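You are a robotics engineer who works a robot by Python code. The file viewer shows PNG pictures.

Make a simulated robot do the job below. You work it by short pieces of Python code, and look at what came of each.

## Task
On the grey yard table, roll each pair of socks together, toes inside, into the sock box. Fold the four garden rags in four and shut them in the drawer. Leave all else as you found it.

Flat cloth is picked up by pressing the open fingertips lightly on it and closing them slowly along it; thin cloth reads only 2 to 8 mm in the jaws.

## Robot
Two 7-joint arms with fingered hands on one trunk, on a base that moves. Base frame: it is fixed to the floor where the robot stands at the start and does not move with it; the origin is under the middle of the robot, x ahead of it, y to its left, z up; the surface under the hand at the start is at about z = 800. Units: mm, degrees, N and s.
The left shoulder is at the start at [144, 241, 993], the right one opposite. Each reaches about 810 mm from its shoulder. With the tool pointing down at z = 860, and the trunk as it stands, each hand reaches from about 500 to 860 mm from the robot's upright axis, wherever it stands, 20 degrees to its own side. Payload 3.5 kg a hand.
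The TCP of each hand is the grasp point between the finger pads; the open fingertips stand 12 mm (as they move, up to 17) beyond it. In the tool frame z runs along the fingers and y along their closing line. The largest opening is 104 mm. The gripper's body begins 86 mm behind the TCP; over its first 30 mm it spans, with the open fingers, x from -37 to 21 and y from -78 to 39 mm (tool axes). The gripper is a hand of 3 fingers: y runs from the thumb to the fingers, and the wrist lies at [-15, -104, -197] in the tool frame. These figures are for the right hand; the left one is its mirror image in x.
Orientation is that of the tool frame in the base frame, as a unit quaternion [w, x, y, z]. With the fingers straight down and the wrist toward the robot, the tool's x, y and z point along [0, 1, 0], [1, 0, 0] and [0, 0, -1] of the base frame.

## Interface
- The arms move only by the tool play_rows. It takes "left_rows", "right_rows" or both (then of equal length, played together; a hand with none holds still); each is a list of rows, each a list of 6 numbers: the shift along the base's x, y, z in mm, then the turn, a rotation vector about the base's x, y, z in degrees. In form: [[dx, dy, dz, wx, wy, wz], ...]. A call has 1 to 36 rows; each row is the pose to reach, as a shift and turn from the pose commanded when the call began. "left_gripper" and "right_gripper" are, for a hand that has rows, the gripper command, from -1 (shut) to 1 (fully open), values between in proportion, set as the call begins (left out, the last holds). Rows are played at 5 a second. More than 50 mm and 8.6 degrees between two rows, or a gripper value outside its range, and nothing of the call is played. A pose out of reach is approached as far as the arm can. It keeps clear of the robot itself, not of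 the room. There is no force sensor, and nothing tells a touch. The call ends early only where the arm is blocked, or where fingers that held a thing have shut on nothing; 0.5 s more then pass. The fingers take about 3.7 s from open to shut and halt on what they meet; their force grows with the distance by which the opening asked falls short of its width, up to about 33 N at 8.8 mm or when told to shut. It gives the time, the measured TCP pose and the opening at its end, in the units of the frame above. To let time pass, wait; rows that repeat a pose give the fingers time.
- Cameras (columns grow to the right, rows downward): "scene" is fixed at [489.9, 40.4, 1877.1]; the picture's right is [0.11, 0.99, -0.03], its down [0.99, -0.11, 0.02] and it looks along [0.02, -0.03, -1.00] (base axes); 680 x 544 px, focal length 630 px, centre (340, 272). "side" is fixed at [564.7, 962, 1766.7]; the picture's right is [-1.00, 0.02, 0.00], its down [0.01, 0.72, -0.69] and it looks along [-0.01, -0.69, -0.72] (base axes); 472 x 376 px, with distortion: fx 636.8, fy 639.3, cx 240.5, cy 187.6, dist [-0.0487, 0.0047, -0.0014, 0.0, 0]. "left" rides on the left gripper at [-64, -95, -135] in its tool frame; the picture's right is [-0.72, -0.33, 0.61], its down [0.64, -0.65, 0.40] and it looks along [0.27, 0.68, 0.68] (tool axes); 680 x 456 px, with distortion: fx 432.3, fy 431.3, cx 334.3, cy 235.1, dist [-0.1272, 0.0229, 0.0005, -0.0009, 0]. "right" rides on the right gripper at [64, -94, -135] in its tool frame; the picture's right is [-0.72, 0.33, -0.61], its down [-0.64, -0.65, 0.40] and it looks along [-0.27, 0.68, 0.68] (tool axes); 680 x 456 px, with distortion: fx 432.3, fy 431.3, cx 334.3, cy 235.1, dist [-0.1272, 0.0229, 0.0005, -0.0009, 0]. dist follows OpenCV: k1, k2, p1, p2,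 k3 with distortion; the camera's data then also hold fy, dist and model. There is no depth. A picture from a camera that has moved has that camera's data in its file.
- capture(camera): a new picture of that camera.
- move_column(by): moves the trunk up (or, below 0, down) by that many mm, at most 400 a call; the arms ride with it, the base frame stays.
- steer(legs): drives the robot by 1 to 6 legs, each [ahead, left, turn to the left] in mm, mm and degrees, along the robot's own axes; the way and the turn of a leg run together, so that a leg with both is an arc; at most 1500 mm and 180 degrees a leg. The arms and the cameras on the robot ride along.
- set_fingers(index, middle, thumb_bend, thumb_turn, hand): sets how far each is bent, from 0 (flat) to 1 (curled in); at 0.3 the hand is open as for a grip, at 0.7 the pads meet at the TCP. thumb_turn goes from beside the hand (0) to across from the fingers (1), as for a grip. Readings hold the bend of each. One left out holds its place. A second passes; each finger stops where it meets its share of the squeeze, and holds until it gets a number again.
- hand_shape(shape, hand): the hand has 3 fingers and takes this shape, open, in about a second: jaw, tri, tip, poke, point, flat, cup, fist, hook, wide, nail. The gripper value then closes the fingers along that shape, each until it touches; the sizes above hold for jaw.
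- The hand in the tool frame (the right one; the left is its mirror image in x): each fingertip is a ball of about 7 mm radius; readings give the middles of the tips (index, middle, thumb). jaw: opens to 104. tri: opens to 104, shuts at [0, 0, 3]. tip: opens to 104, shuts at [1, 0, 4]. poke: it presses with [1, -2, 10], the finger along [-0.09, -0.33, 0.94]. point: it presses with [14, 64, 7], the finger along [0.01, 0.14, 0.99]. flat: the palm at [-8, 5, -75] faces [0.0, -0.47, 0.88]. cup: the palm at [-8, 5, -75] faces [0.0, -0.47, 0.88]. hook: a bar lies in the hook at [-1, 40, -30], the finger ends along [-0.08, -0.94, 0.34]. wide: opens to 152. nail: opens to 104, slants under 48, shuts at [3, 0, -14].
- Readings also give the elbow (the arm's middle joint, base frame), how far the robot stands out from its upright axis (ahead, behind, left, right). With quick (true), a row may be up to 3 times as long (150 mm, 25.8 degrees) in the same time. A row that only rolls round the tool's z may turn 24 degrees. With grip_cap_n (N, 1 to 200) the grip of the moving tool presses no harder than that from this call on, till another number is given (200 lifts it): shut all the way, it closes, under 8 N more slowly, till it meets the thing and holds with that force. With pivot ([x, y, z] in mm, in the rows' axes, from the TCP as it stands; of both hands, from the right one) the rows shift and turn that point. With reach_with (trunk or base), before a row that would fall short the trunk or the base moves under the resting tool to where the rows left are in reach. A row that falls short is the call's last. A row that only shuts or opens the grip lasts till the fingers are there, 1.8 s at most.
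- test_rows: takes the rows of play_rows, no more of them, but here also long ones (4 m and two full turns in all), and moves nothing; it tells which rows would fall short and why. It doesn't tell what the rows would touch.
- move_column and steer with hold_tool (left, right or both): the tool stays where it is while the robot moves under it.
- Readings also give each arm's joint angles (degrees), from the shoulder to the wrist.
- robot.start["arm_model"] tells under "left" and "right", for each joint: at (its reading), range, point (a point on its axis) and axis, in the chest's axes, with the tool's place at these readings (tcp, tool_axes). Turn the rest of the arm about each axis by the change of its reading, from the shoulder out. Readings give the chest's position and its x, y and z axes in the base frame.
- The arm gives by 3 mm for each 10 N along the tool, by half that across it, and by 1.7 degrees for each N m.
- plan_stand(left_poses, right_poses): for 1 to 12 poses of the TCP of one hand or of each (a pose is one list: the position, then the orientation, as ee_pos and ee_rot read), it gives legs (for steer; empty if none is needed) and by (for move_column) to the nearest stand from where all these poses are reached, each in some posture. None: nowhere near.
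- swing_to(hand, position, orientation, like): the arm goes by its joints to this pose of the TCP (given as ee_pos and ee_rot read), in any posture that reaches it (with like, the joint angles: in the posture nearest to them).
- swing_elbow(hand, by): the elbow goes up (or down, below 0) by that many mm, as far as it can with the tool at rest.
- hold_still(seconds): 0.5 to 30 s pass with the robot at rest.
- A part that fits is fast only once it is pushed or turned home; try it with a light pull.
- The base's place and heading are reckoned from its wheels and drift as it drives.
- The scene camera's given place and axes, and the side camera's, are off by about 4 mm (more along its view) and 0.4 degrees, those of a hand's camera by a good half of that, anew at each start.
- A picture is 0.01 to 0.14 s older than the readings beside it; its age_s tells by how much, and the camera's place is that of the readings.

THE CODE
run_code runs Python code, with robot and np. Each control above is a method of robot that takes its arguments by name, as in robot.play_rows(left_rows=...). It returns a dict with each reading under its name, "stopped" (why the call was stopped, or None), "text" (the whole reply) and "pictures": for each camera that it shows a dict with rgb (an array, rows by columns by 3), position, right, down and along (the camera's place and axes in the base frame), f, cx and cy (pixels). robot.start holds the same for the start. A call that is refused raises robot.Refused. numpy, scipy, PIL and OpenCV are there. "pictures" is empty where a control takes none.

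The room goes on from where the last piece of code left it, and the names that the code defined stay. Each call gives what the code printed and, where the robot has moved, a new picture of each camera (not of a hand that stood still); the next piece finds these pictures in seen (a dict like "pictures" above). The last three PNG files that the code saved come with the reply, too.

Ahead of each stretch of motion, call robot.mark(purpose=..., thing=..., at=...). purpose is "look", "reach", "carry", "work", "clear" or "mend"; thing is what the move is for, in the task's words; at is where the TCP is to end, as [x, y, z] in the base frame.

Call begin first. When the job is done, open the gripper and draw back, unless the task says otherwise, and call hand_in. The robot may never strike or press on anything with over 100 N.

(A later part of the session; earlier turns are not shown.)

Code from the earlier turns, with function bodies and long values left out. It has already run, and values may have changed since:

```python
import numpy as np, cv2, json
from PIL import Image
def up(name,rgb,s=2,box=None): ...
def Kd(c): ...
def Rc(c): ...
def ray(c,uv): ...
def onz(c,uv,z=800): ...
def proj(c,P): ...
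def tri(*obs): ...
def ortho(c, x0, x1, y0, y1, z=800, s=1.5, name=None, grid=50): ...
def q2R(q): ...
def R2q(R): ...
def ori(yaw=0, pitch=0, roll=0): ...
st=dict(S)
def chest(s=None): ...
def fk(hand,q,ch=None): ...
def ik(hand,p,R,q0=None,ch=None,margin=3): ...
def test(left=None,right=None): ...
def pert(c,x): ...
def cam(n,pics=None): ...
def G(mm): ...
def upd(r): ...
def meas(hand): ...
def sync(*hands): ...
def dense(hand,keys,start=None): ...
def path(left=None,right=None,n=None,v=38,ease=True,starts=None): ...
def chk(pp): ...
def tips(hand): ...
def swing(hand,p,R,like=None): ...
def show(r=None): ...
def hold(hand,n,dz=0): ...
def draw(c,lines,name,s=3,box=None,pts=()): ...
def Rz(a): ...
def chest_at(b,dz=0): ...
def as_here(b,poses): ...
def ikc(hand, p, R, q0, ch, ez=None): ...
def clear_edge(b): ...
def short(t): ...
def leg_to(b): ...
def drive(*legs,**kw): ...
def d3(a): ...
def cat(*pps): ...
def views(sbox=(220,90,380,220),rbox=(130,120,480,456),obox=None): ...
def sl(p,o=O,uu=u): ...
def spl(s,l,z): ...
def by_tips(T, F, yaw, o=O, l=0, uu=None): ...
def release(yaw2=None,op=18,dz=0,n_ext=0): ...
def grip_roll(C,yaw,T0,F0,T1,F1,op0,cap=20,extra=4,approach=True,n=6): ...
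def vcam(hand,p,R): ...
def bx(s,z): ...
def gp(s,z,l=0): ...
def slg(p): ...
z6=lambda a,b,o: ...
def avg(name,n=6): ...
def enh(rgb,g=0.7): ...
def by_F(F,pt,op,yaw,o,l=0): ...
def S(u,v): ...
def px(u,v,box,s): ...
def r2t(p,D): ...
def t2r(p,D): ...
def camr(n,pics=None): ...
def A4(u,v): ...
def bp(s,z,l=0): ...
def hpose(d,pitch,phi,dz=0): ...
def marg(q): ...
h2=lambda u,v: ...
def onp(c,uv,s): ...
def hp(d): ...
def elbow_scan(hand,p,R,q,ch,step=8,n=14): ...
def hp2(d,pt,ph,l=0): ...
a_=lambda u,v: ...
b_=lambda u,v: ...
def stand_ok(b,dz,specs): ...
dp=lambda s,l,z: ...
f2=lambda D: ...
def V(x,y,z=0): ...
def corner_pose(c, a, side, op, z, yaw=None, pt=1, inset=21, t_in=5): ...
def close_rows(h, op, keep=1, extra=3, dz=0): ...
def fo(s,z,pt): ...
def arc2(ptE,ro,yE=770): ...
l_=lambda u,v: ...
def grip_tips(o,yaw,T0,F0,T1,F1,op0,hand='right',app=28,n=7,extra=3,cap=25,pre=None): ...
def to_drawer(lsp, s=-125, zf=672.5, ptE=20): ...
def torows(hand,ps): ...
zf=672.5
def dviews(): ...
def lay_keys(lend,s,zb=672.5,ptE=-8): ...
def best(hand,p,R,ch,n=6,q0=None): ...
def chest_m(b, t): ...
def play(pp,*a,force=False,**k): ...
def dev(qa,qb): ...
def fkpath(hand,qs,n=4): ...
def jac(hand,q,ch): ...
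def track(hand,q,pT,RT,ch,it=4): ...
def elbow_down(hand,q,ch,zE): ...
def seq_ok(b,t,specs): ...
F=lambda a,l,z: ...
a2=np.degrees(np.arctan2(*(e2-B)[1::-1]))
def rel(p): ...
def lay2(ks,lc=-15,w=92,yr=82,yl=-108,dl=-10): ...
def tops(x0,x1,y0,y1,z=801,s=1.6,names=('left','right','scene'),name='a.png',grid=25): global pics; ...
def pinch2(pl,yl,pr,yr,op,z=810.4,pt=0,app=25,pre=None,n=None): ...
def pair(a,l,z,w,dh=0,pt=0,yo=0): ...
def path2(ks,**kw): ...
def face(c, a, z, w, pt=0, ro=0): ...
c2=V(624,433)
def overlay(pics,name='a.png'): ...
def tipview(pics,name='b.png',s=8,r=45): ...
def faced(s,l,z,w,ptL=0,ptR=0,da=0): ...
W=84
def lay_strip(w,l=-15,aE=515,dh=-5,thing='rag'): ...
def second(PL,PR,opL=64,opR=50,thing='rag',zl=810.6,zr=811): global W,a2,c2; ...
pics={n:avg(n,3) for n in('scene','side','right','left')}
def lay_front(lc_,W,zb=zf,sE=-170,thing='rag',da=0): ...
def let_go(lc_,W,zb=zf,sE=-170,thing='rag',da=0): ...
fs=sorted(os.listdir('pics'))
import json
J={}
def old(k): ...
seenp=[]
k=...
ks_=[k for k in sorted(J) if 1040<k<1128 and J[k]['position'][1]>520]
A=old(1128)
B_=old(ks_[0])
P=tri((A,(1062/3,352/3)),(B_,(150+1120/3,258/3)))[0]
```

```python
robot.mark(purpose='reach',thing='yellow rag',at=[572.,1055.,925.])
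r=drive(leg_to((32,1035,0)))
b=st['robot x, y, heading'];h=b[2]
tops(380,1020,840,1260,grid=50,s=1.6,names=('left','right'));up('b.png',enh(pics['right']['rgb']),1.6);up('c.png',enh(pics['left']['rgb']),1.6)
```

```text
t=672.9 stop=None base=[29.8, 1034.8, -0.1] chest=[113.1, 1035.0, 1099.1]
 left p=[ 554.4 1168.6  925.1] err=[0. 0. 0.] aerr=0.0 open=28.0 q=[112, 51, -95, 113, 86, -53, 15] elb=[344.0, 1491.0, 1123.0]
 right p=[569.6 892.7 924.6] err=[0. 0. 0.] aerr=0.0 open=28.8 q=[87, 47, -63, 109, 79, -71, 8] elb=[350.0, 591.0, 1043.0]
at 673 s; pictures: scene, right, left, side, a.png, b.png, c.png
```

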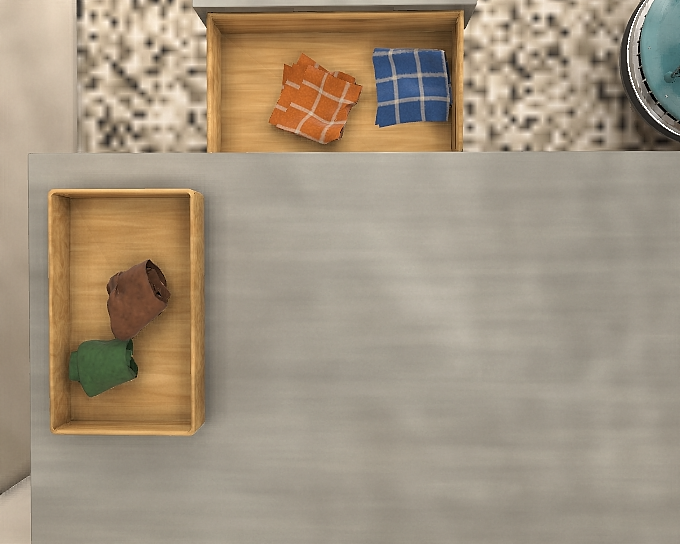

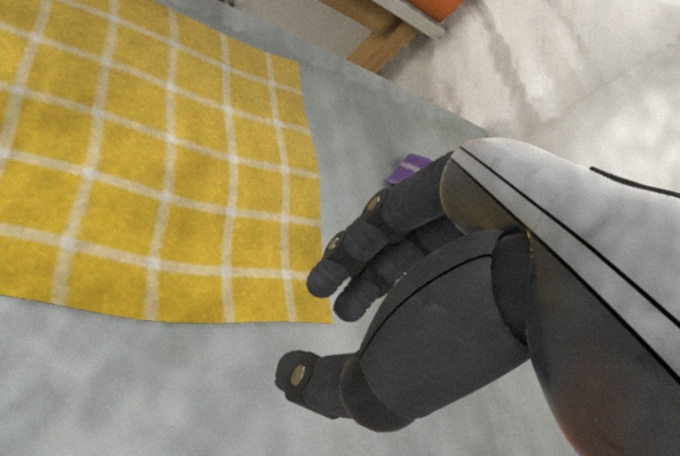

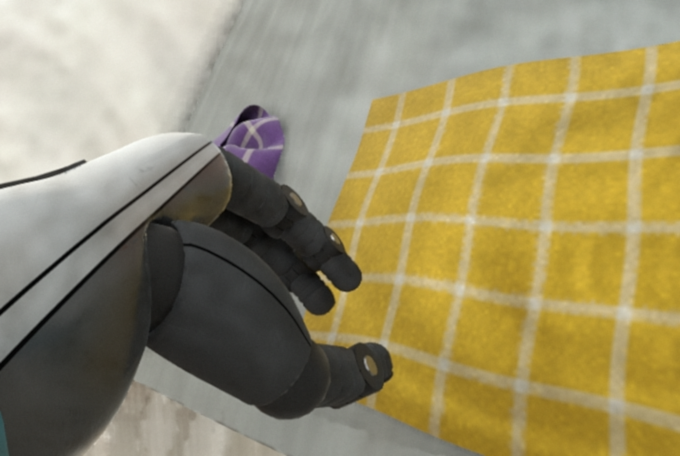

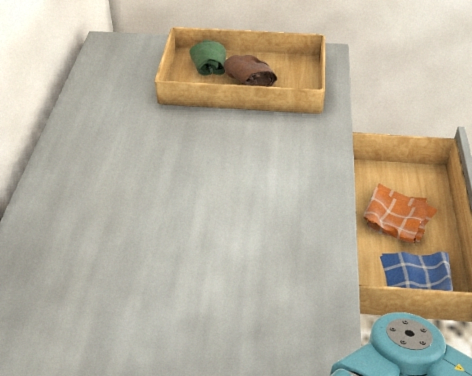

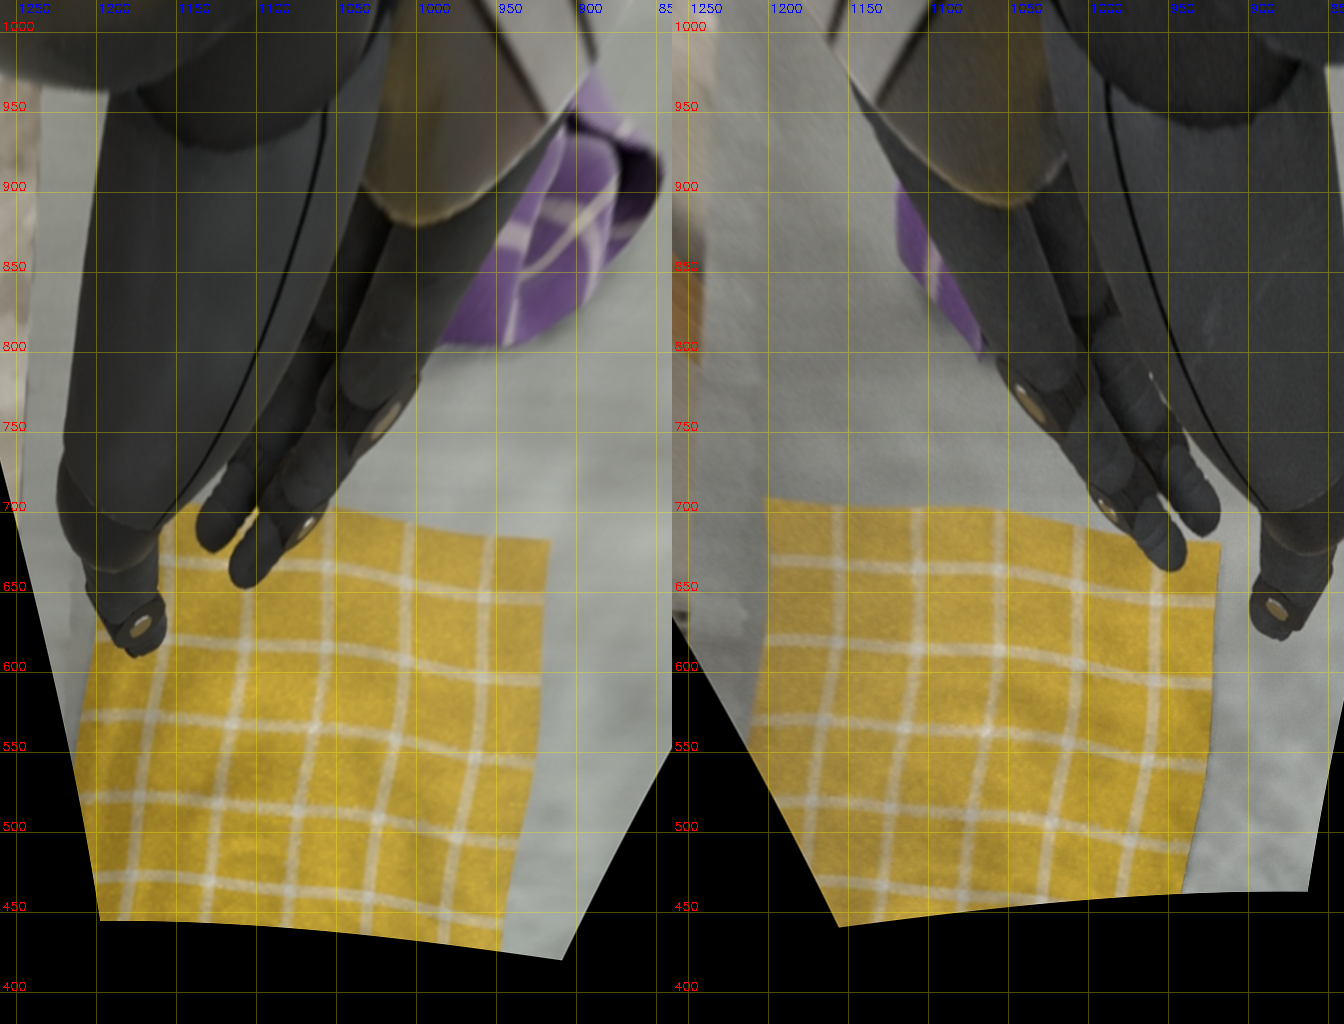

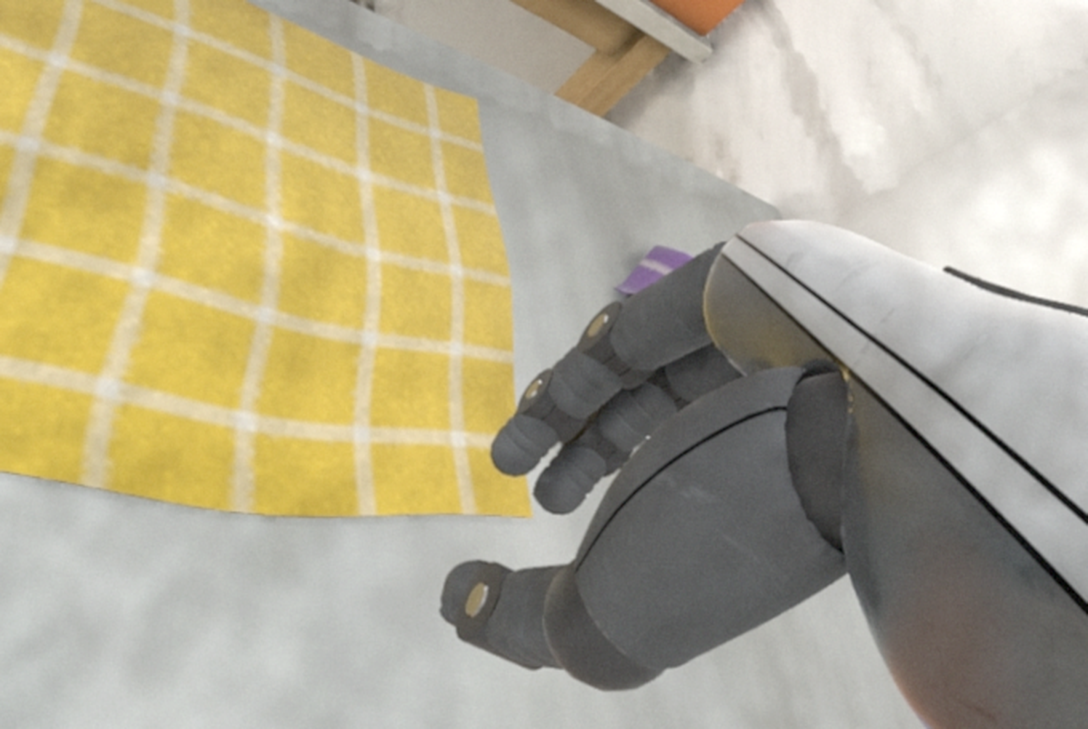

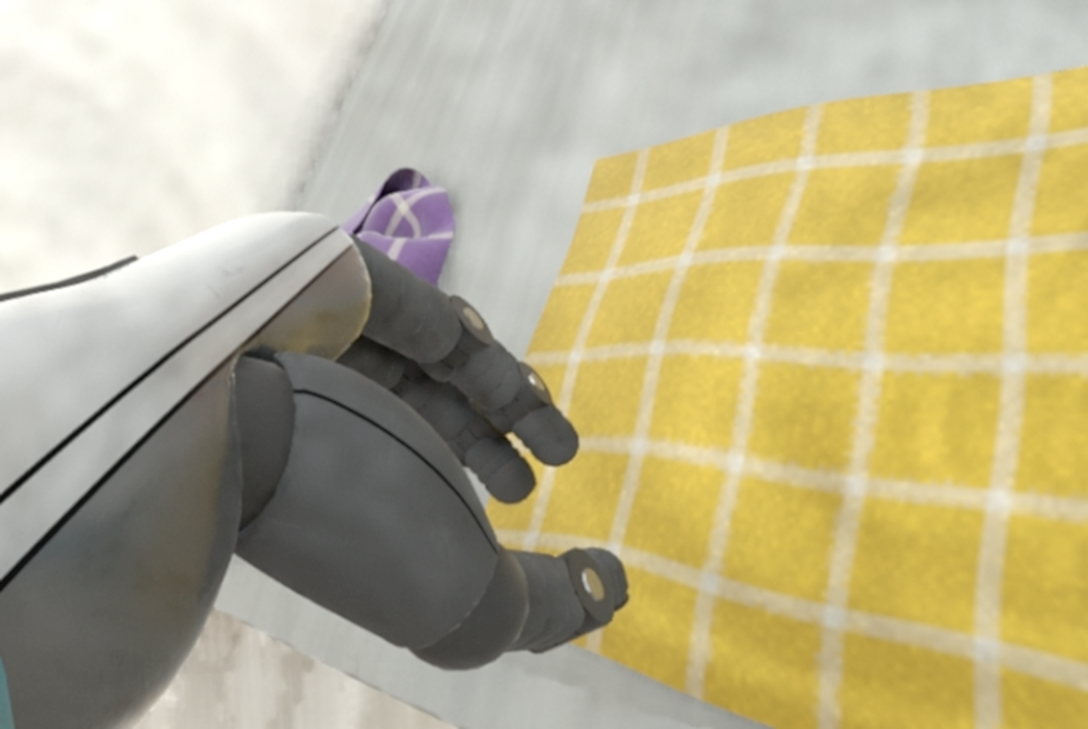

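```python
robot.mark(purpose='reach',thing='yellow rag',at=[558.,1067.,811.])
PLm,PRm=V(572,1187),V(543,948)
pinch2(PLm,-7,PRm,-7,40,z=810.4,app=24,pre=([(V(566,1182,870),ori(-17,0))],[(V(548,935,870),ori(4,0))]))
c=(PLm+PRm)/2;a0,l0=rel(c)[:2];w=np.linalg.norm(PLm-PRm);print(a0,l0,w)
robot.mark(purpose='work',thing='yellow rag',at=[float(x) for x in F(520,-15,824)])
r=play(path2([pair(a0+15,l0-3,875,w,-7),pair(600,12,955,w+1,-6,0,3),pair(668,-5,970,w+1,-5,4,3)],v=30))
up('b.png',enh(avg('right',2)['rgb']),1.2);up('c.png',enh(avg('left',2)['rgb']),1.2)
```

```text
left [-0.5  0.8  1.6] [808.6 807.2 808.8] 41.2
right [-0.1  0.8  2.3] [808.8 809.2 811.2] 41.2
left 0.0 [[-6.8, 2.2, 4.4], [10.7, -1.9, 3.0], [-0.2, -10.8, 3.9]]
right 0.0 [[5.5, 3.5, 4.3], [-8.8, 4.4, 3.9], [0.0, -8.1, 4.1]]
528.0 34.0 240.75298544358697
t=683.4 stop=None base=[29.7, 1035.0, -0.1] chest=[112.8, 1035.4, 1099.0]
 left p=[ 708.3 1149.2  970.5] err=[-0.2  0.2  0.5] aerr=0.2 open=0.0 q=[112, 28, -92, 82, 67, -66, 52] elb=[410.0, 1390.0, 1139.0]
 right p=[686.7 908.7 971.1] err=[-0.3  0.5  1.1] aerr=0.1 open=0.0 q=[95, 26, -65, 89, 46, -89, 56] elb=[413.0, 686.0, 1064.0]
at 684 s; pictures: scene, right, left, side, b.png, c.png
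```

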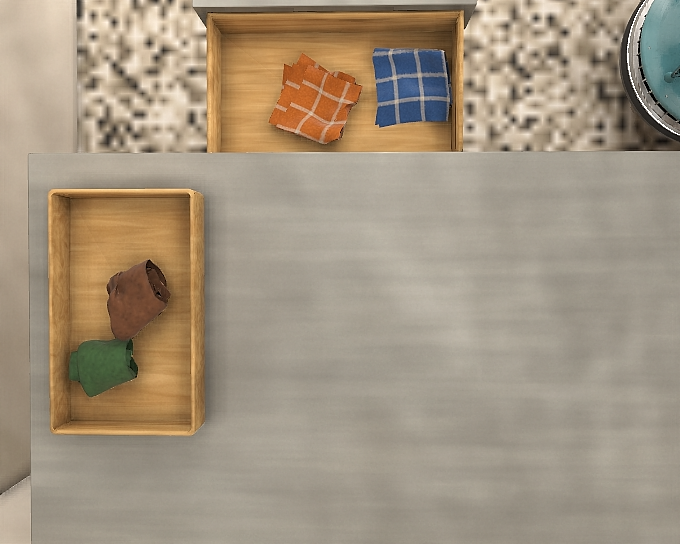

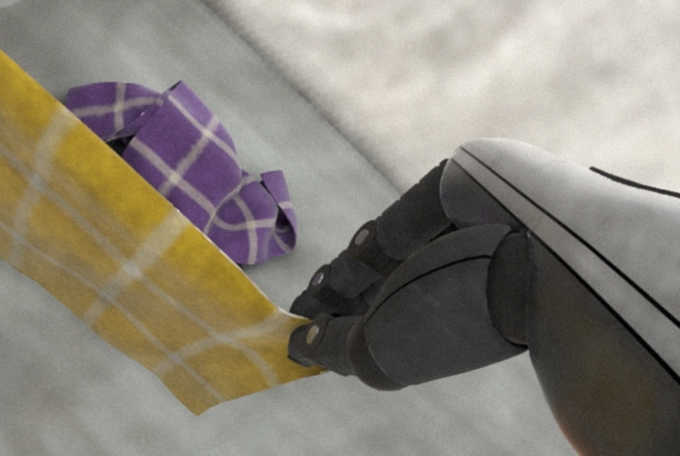

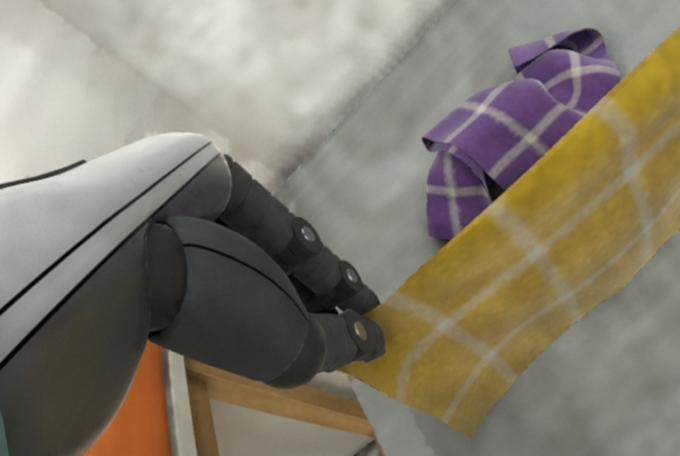

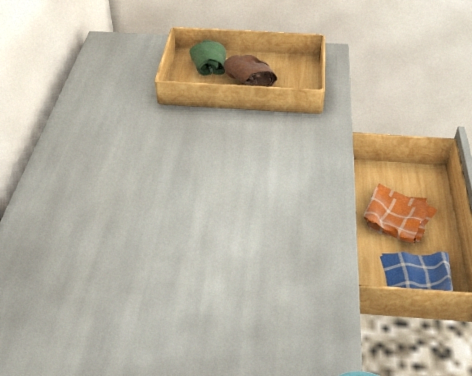

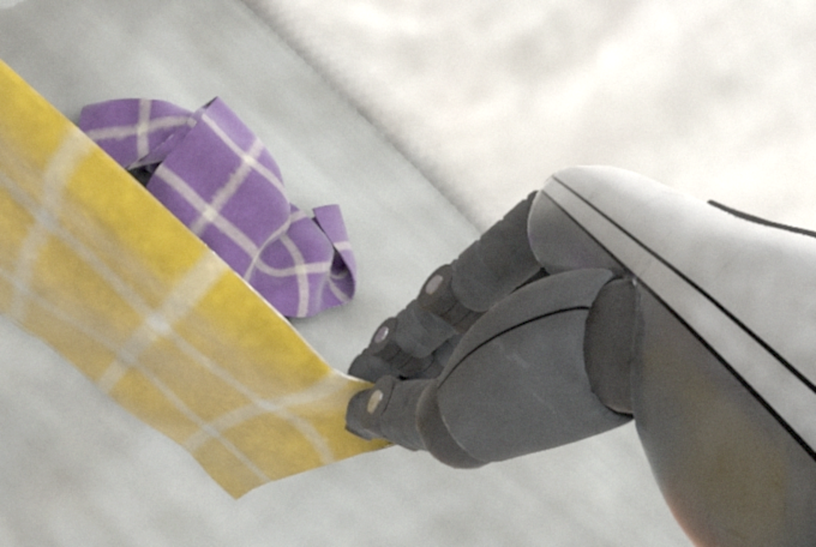

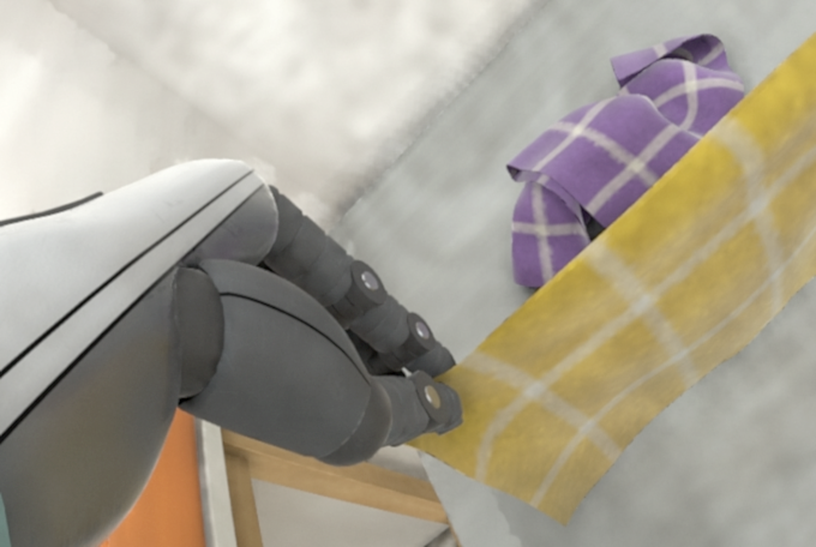

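```python
PUR={'left':avg('left',4),'right':avg('right',4)}
r=lay_strip(w+1,thing='yellow rag')
tops(460,740,850,1210,grid=25,s=2.4,z=805,names=('left','right'));up('b.png',enh(pics['right']['rgb']),1.6);up('c.png',enh(pics['left']['rgb']),1.6)
```

```text
t=690.5 stop=None base=[29.7, 1035.0, -0.1] chest=[112.7, 1035.4, 1099.3]
 left p=[ 566.8 1114.1  895.4] err=[-0.1  0.2  0.4] aerr=0.4 open=55.7 q=[106, 39, -94, 97, 106, -52, -24] elb=[386.0, 1441.0, 1104.0]
 right p=[619.4 910.  900.4] err=[-0.2  1.2  0.4] aerr=0.2 open=46.8 q=[87, 37, -64, 87, 90, -70, -22] elb=[382.0, 634.0, 1035.0]
at 690 s; pictures: scene, right, left, side, a.png, b.png, c.png
```

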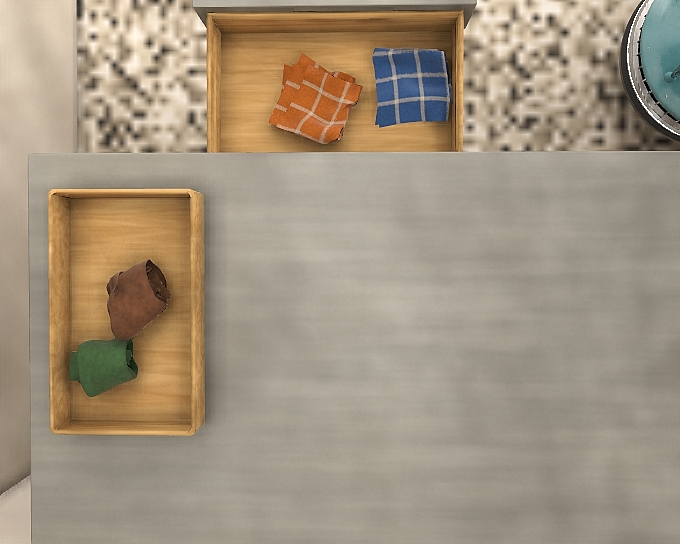

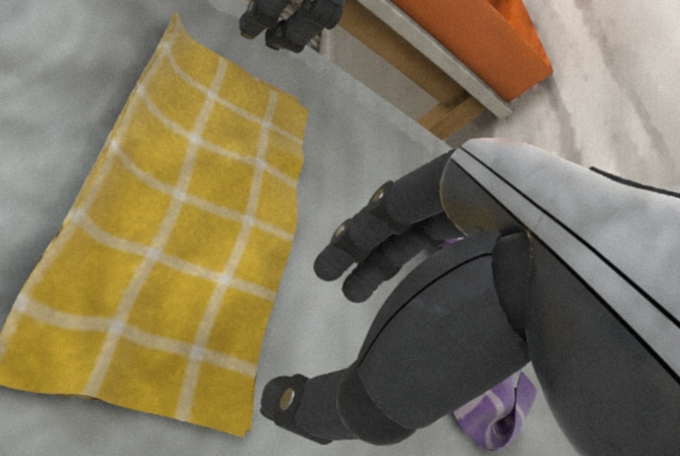

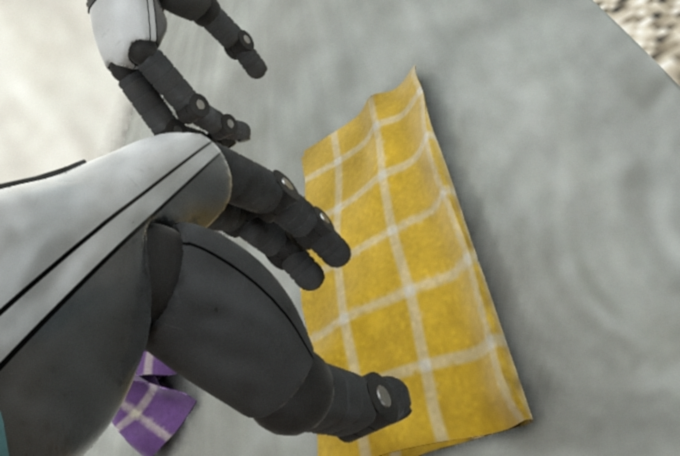

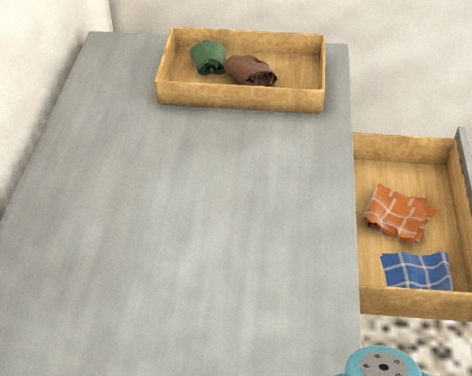

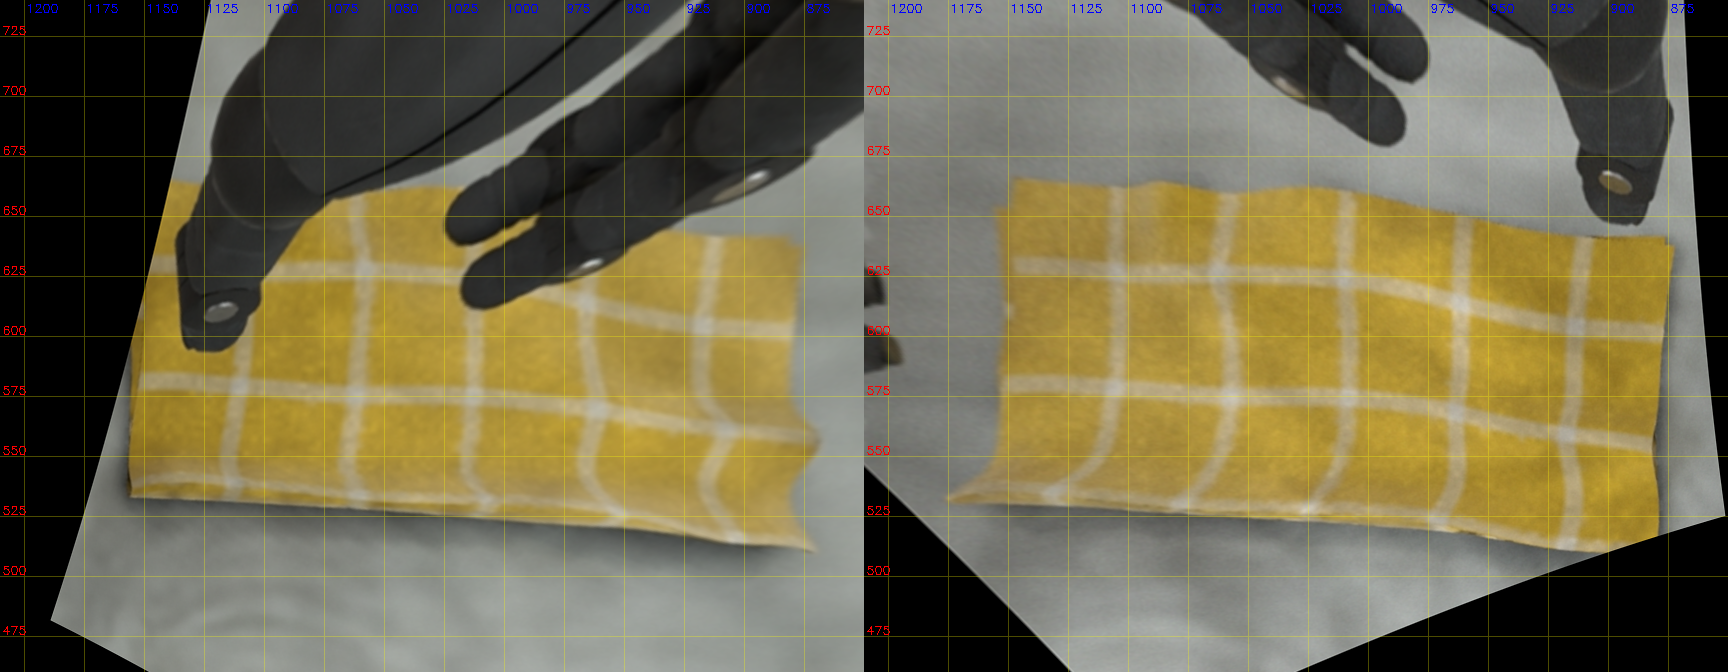

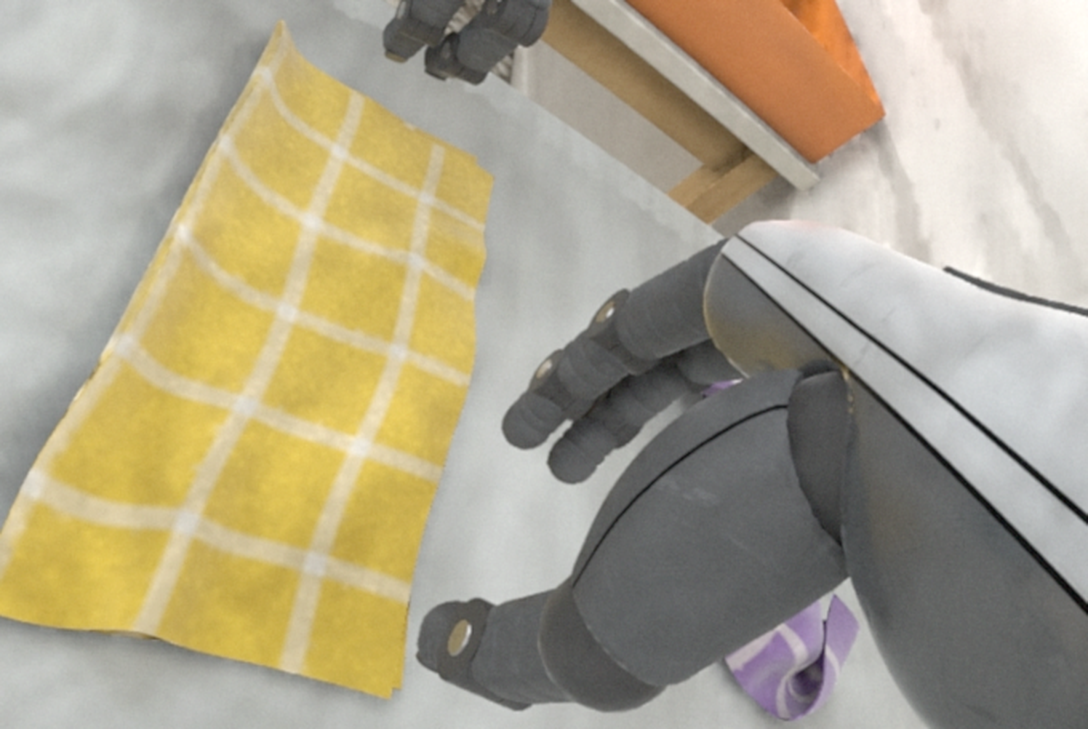

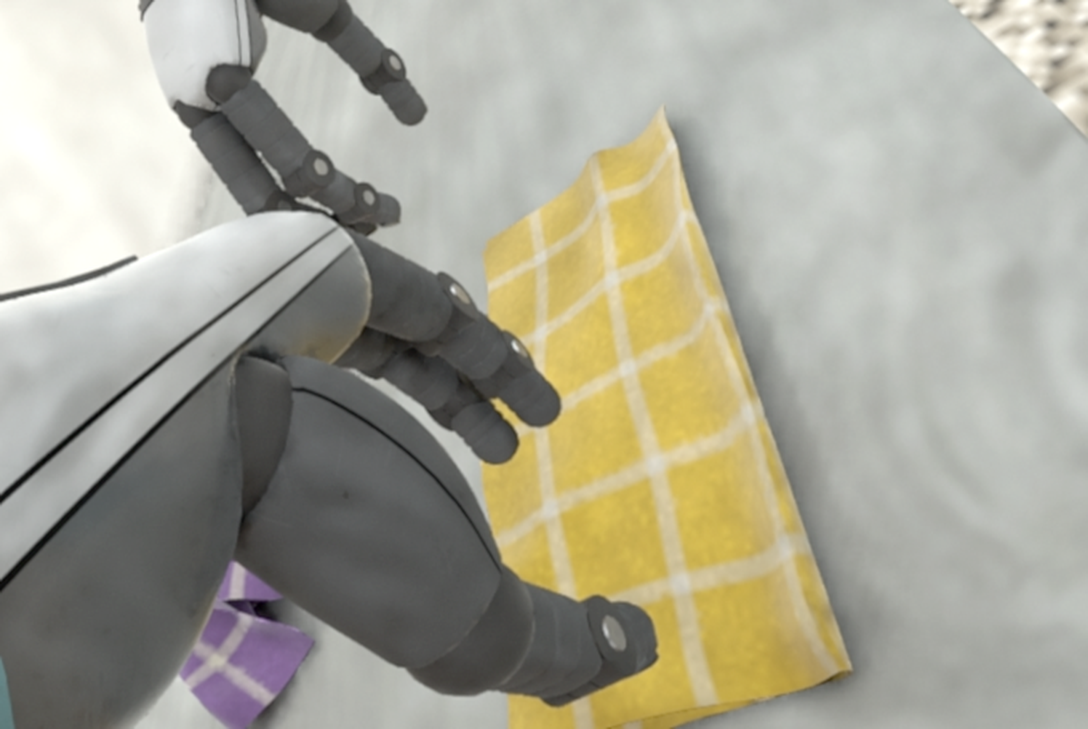

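```python
second((554,1014),(635,1009),thing='yellow rag')
okk=all(np.array(st[k+'_fingertips'])[2][1]<-9 for k in('left','right'));print(okk)
if okk:
    robot.mark(purpose='work',thing='yellow rag',at=[float(x) for x in F(520,-10,955)])
    r=play(path2([face(c2,a2,870,W),face(F(520,-10,0),h-10,955,W)],v=25))
up('b.png',enh(avg('right',2)['rgb']),1.4);up('c.png',enh(avg('left',2)['rgb']),1.4)
```

```text
left [-0.1  0.2  1.9] [808.3 808.7 810. ] 63.0
right [-0.4  0.9  3. ] [810.5 809.5 810.8] 49.3
left 0.0 [[-7.4, 2.7, 4.3], [13.7, 4.8, 4.2], [1.9, -12.0, 3.2]]
right 0.0 [[5.9, 2.1, 4.0], [-7.5, 3.0, 3.9], [0.0, -12.9, 2.8]]
True
t=701.2 stop=None base=[29.7, 1035.0, -0.1] chest=[112.7, 1035.4, 1099.9]
 left p=[ 509.9 1032.1  954.8] err=[ 0.1  1.1 -0.2] aerr=0.3 open=0.0 q=[109, 26, -87, 94, 116, -64, -35] elb=[415.0, 1380.0, 1125.0]
 right p=[ 589.7 1017.2  954.8] err=[-0.   0.4 -0.2] aerr=0.2 open=0.0 q=[95, 22, -67, 83, 93, -75, -22] elb=[419.0, 704.0, 1066.0]
at 703 s; pictures: scene, right, left, side, b.png, c.png
```

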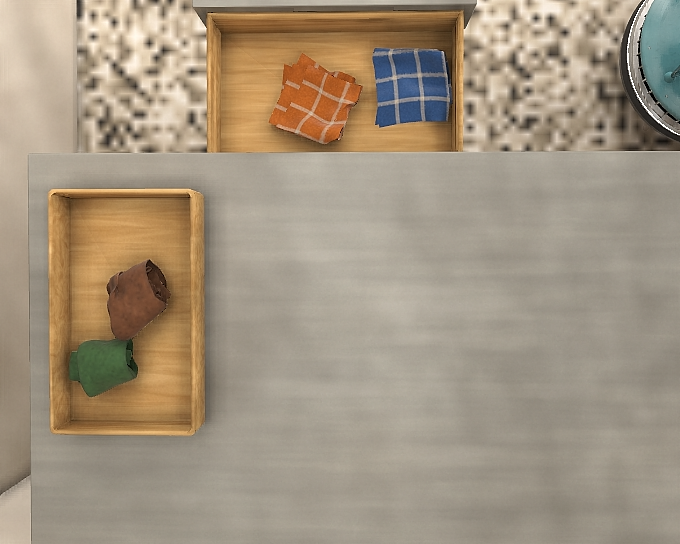

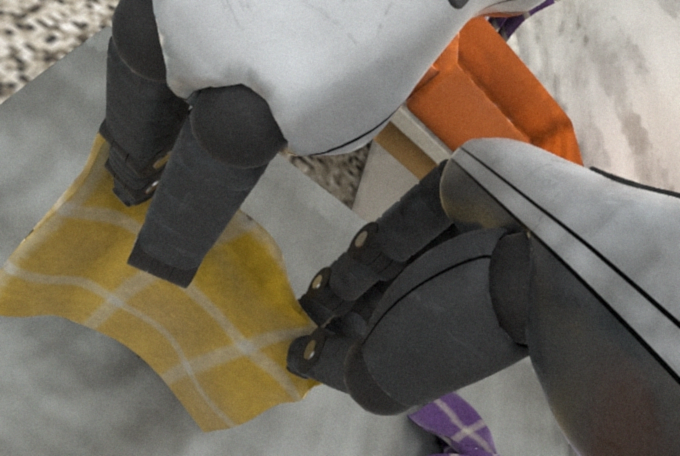

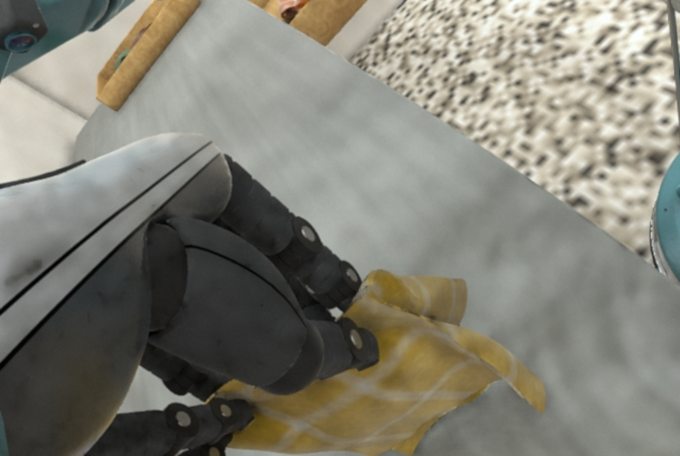

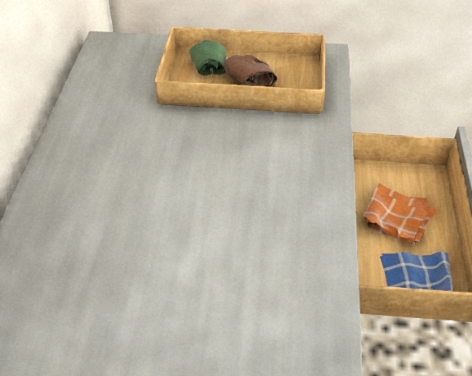

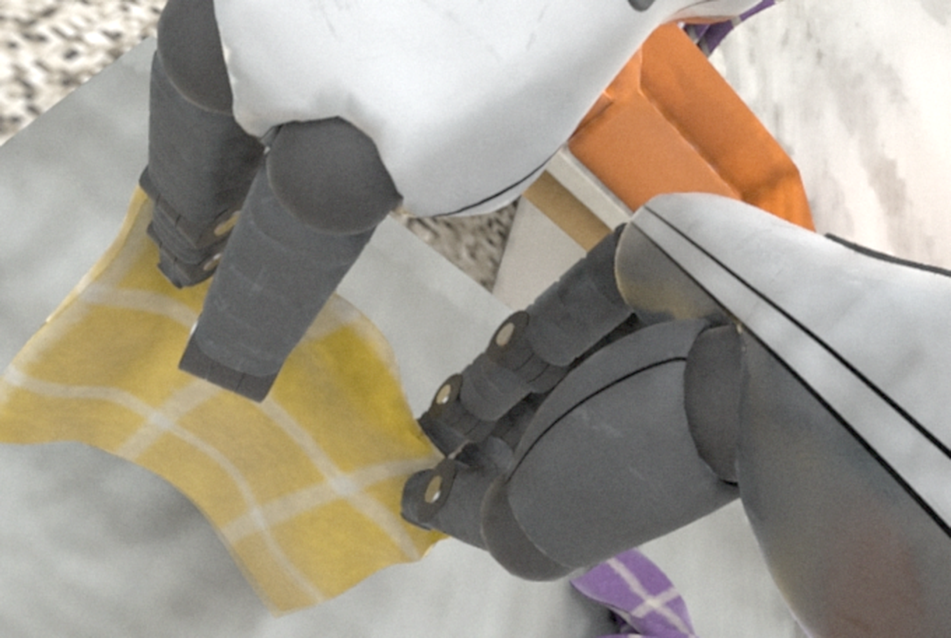

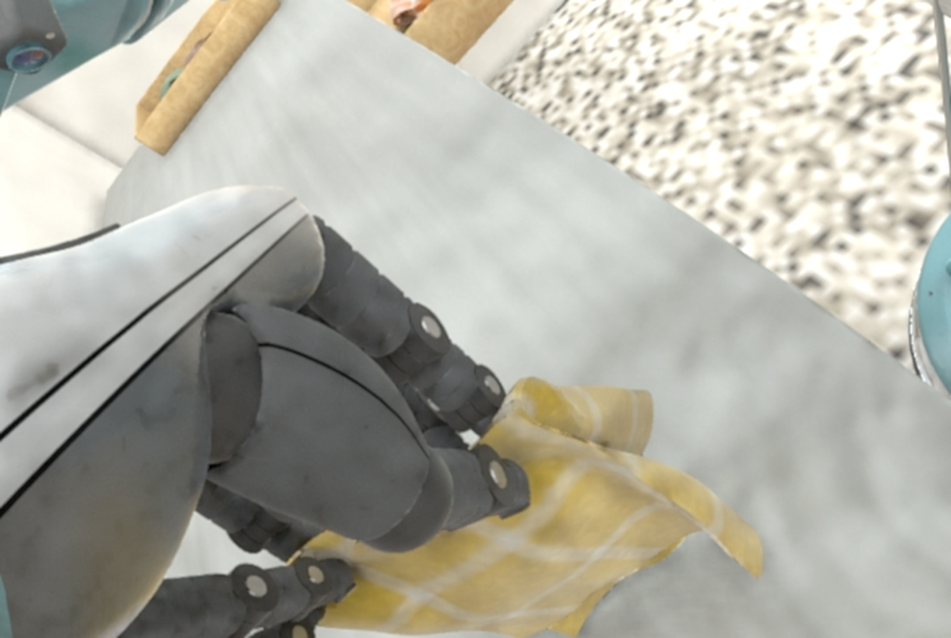

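```python
robot.mark(purpose='carry',thing='yellow rag',at=[float(x) for x in dp(-150,130,955)])
r=drive(leg_to((70,690,-76)))
pics={n:avg(n,3) for n in('scene','side','right','left')}
overlay(pics,'o1.png');im=Image.open('o1.png');im.crop((0,0,1020,684)).save('a.png');im.crop((1020,0,2040,684)).save('b.png');tipview(pics,'c.png')
```

```text
t=706.4 stop=None base=[67.6, 689.7, -74.8] chest=[90.1, 606.5, 1099.9]
 left p=[189.9 222.  955. ] err=[0. 0. 0.] aerr=0.0 open=0.0 q=[109, 26, -87, 94, 116, -64, -35] elb=[501.0, 403.0, 1125.0]
 right p=[197.  141.5 954.8] err=[0. 0. 0.] aerr=0.0 open=0.0 q=[95, 22, -66, 83, 93, -75, -22] elb=[-150.0, 224.0, 1066.0]
side (np.int64(406), np.int64(137), np.int64(496), np.int64(227))
scene (np.int64(372), np.int64(-15), np.int64(462), np.int64(75))
at 708 s; pictures: scene, right, left, side, a.png, b.png, c.png
```

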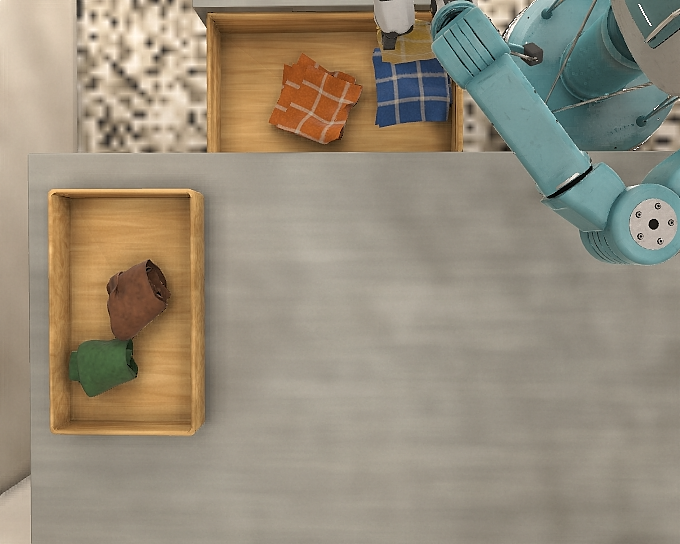

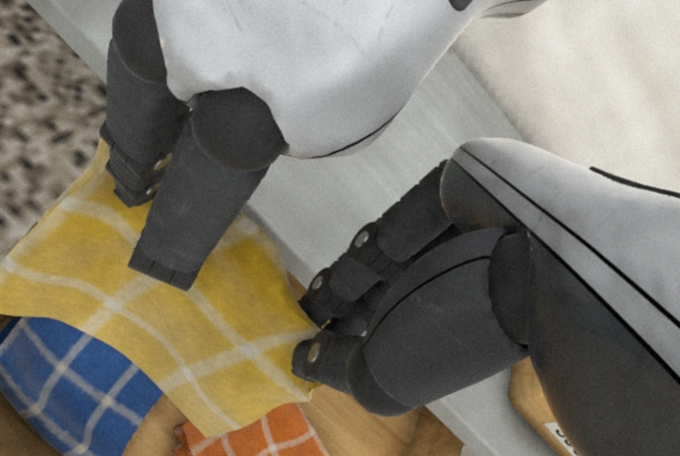

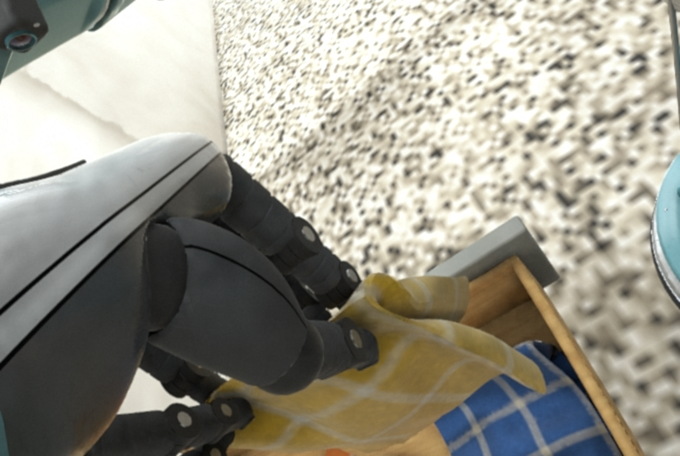

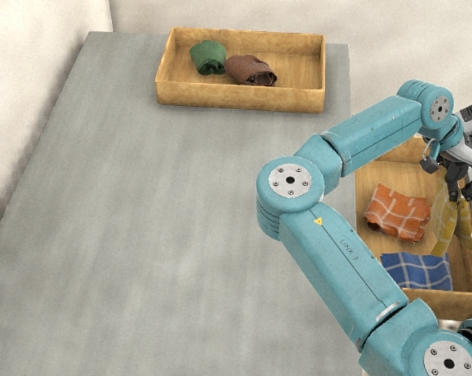

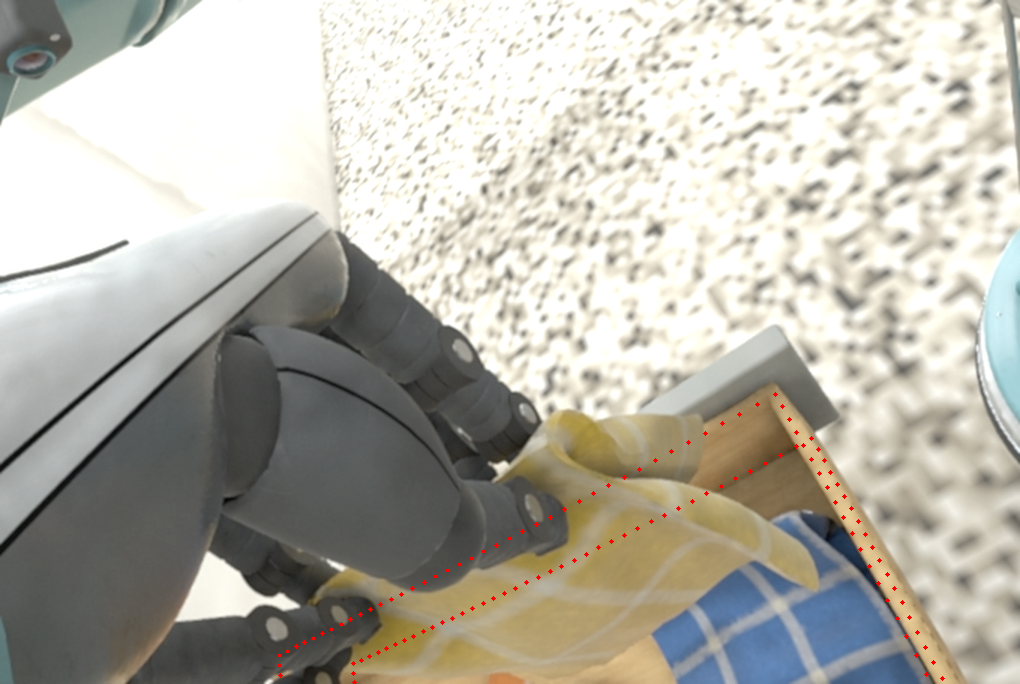

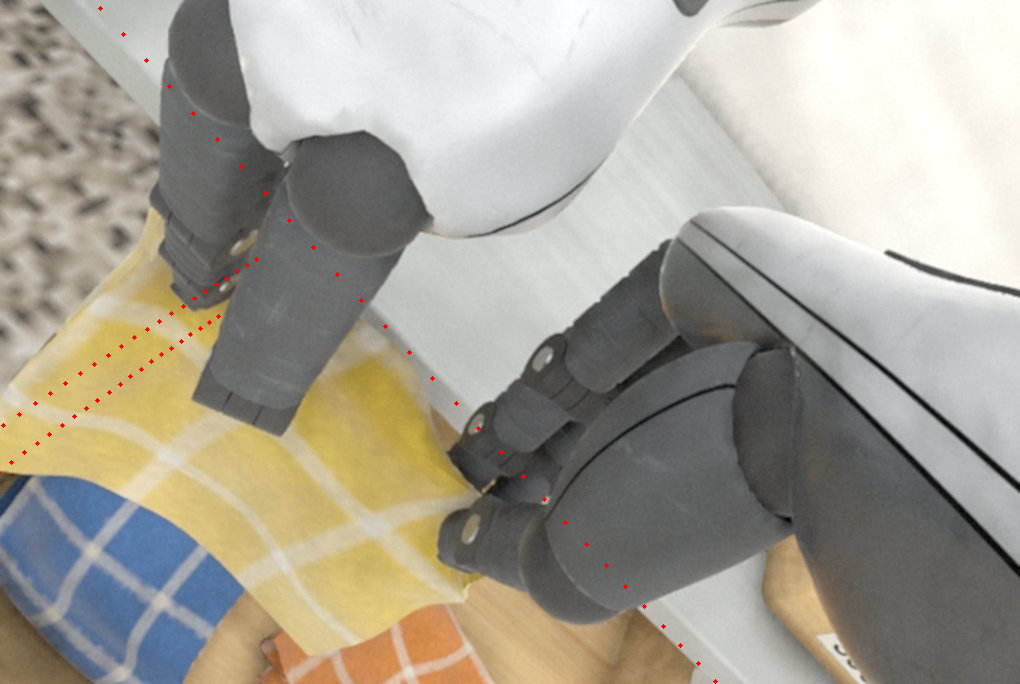

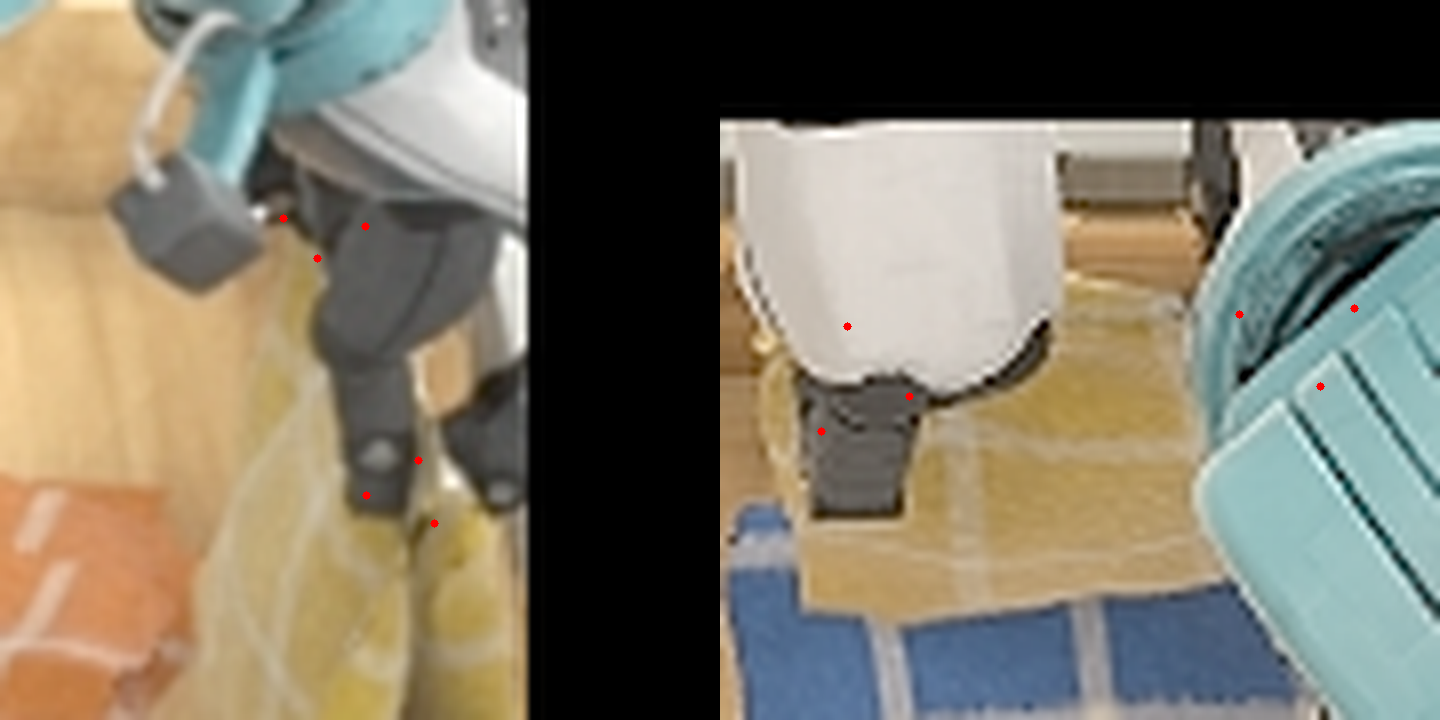

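```python
def lay_back(lc_,W,zb,sE=-88,thing='rag',da=0):
    ks=[faced(-190,lc_,900,W,0,0,da),faced(-203,lc_,zb+128,W,0,-4,da),faced(-186,lc_,zb+99,W,0,-8,da),faced(-144,lc_,zb+62,W,-4,-10,da),faced(sE,lc_,zb+28,W,-8,-10,da)]
    robot.mark(purpose='carry',thing=thing,at=[float(x) for x in dp(sE,lc_,zb+28)])
    return play(path2(ks,v=22))
lc_=126;zb=zf+14
r=lay_back(lc_,W,zb,thing='yellow rag')
dviews()
```

```text
t=712.1 stop=None base=[67.5, 689.4, -74.8] chest=[89.9, 605.9, 1099.3]
 left p=[257.8 214.9 714.3] err=[-0.8 -0.6 -0.2] aerr=0.2 open=0.0 q=[87, 24, -98, 78, 106, -57, -64] elb=[491.0, 408.0, 1012.0]
 right p=[251.8 134.4 714.3] err=[-0.5 -0.2 -0.2] aerr=0.2 open=0.0 q=[78, 4, -79, 56, 74, -58, -23] elb=[-59.0, 260.0, 971.0]
at 719 s; pictures: scene, right, left, side, a.png, b.png, c.png
```

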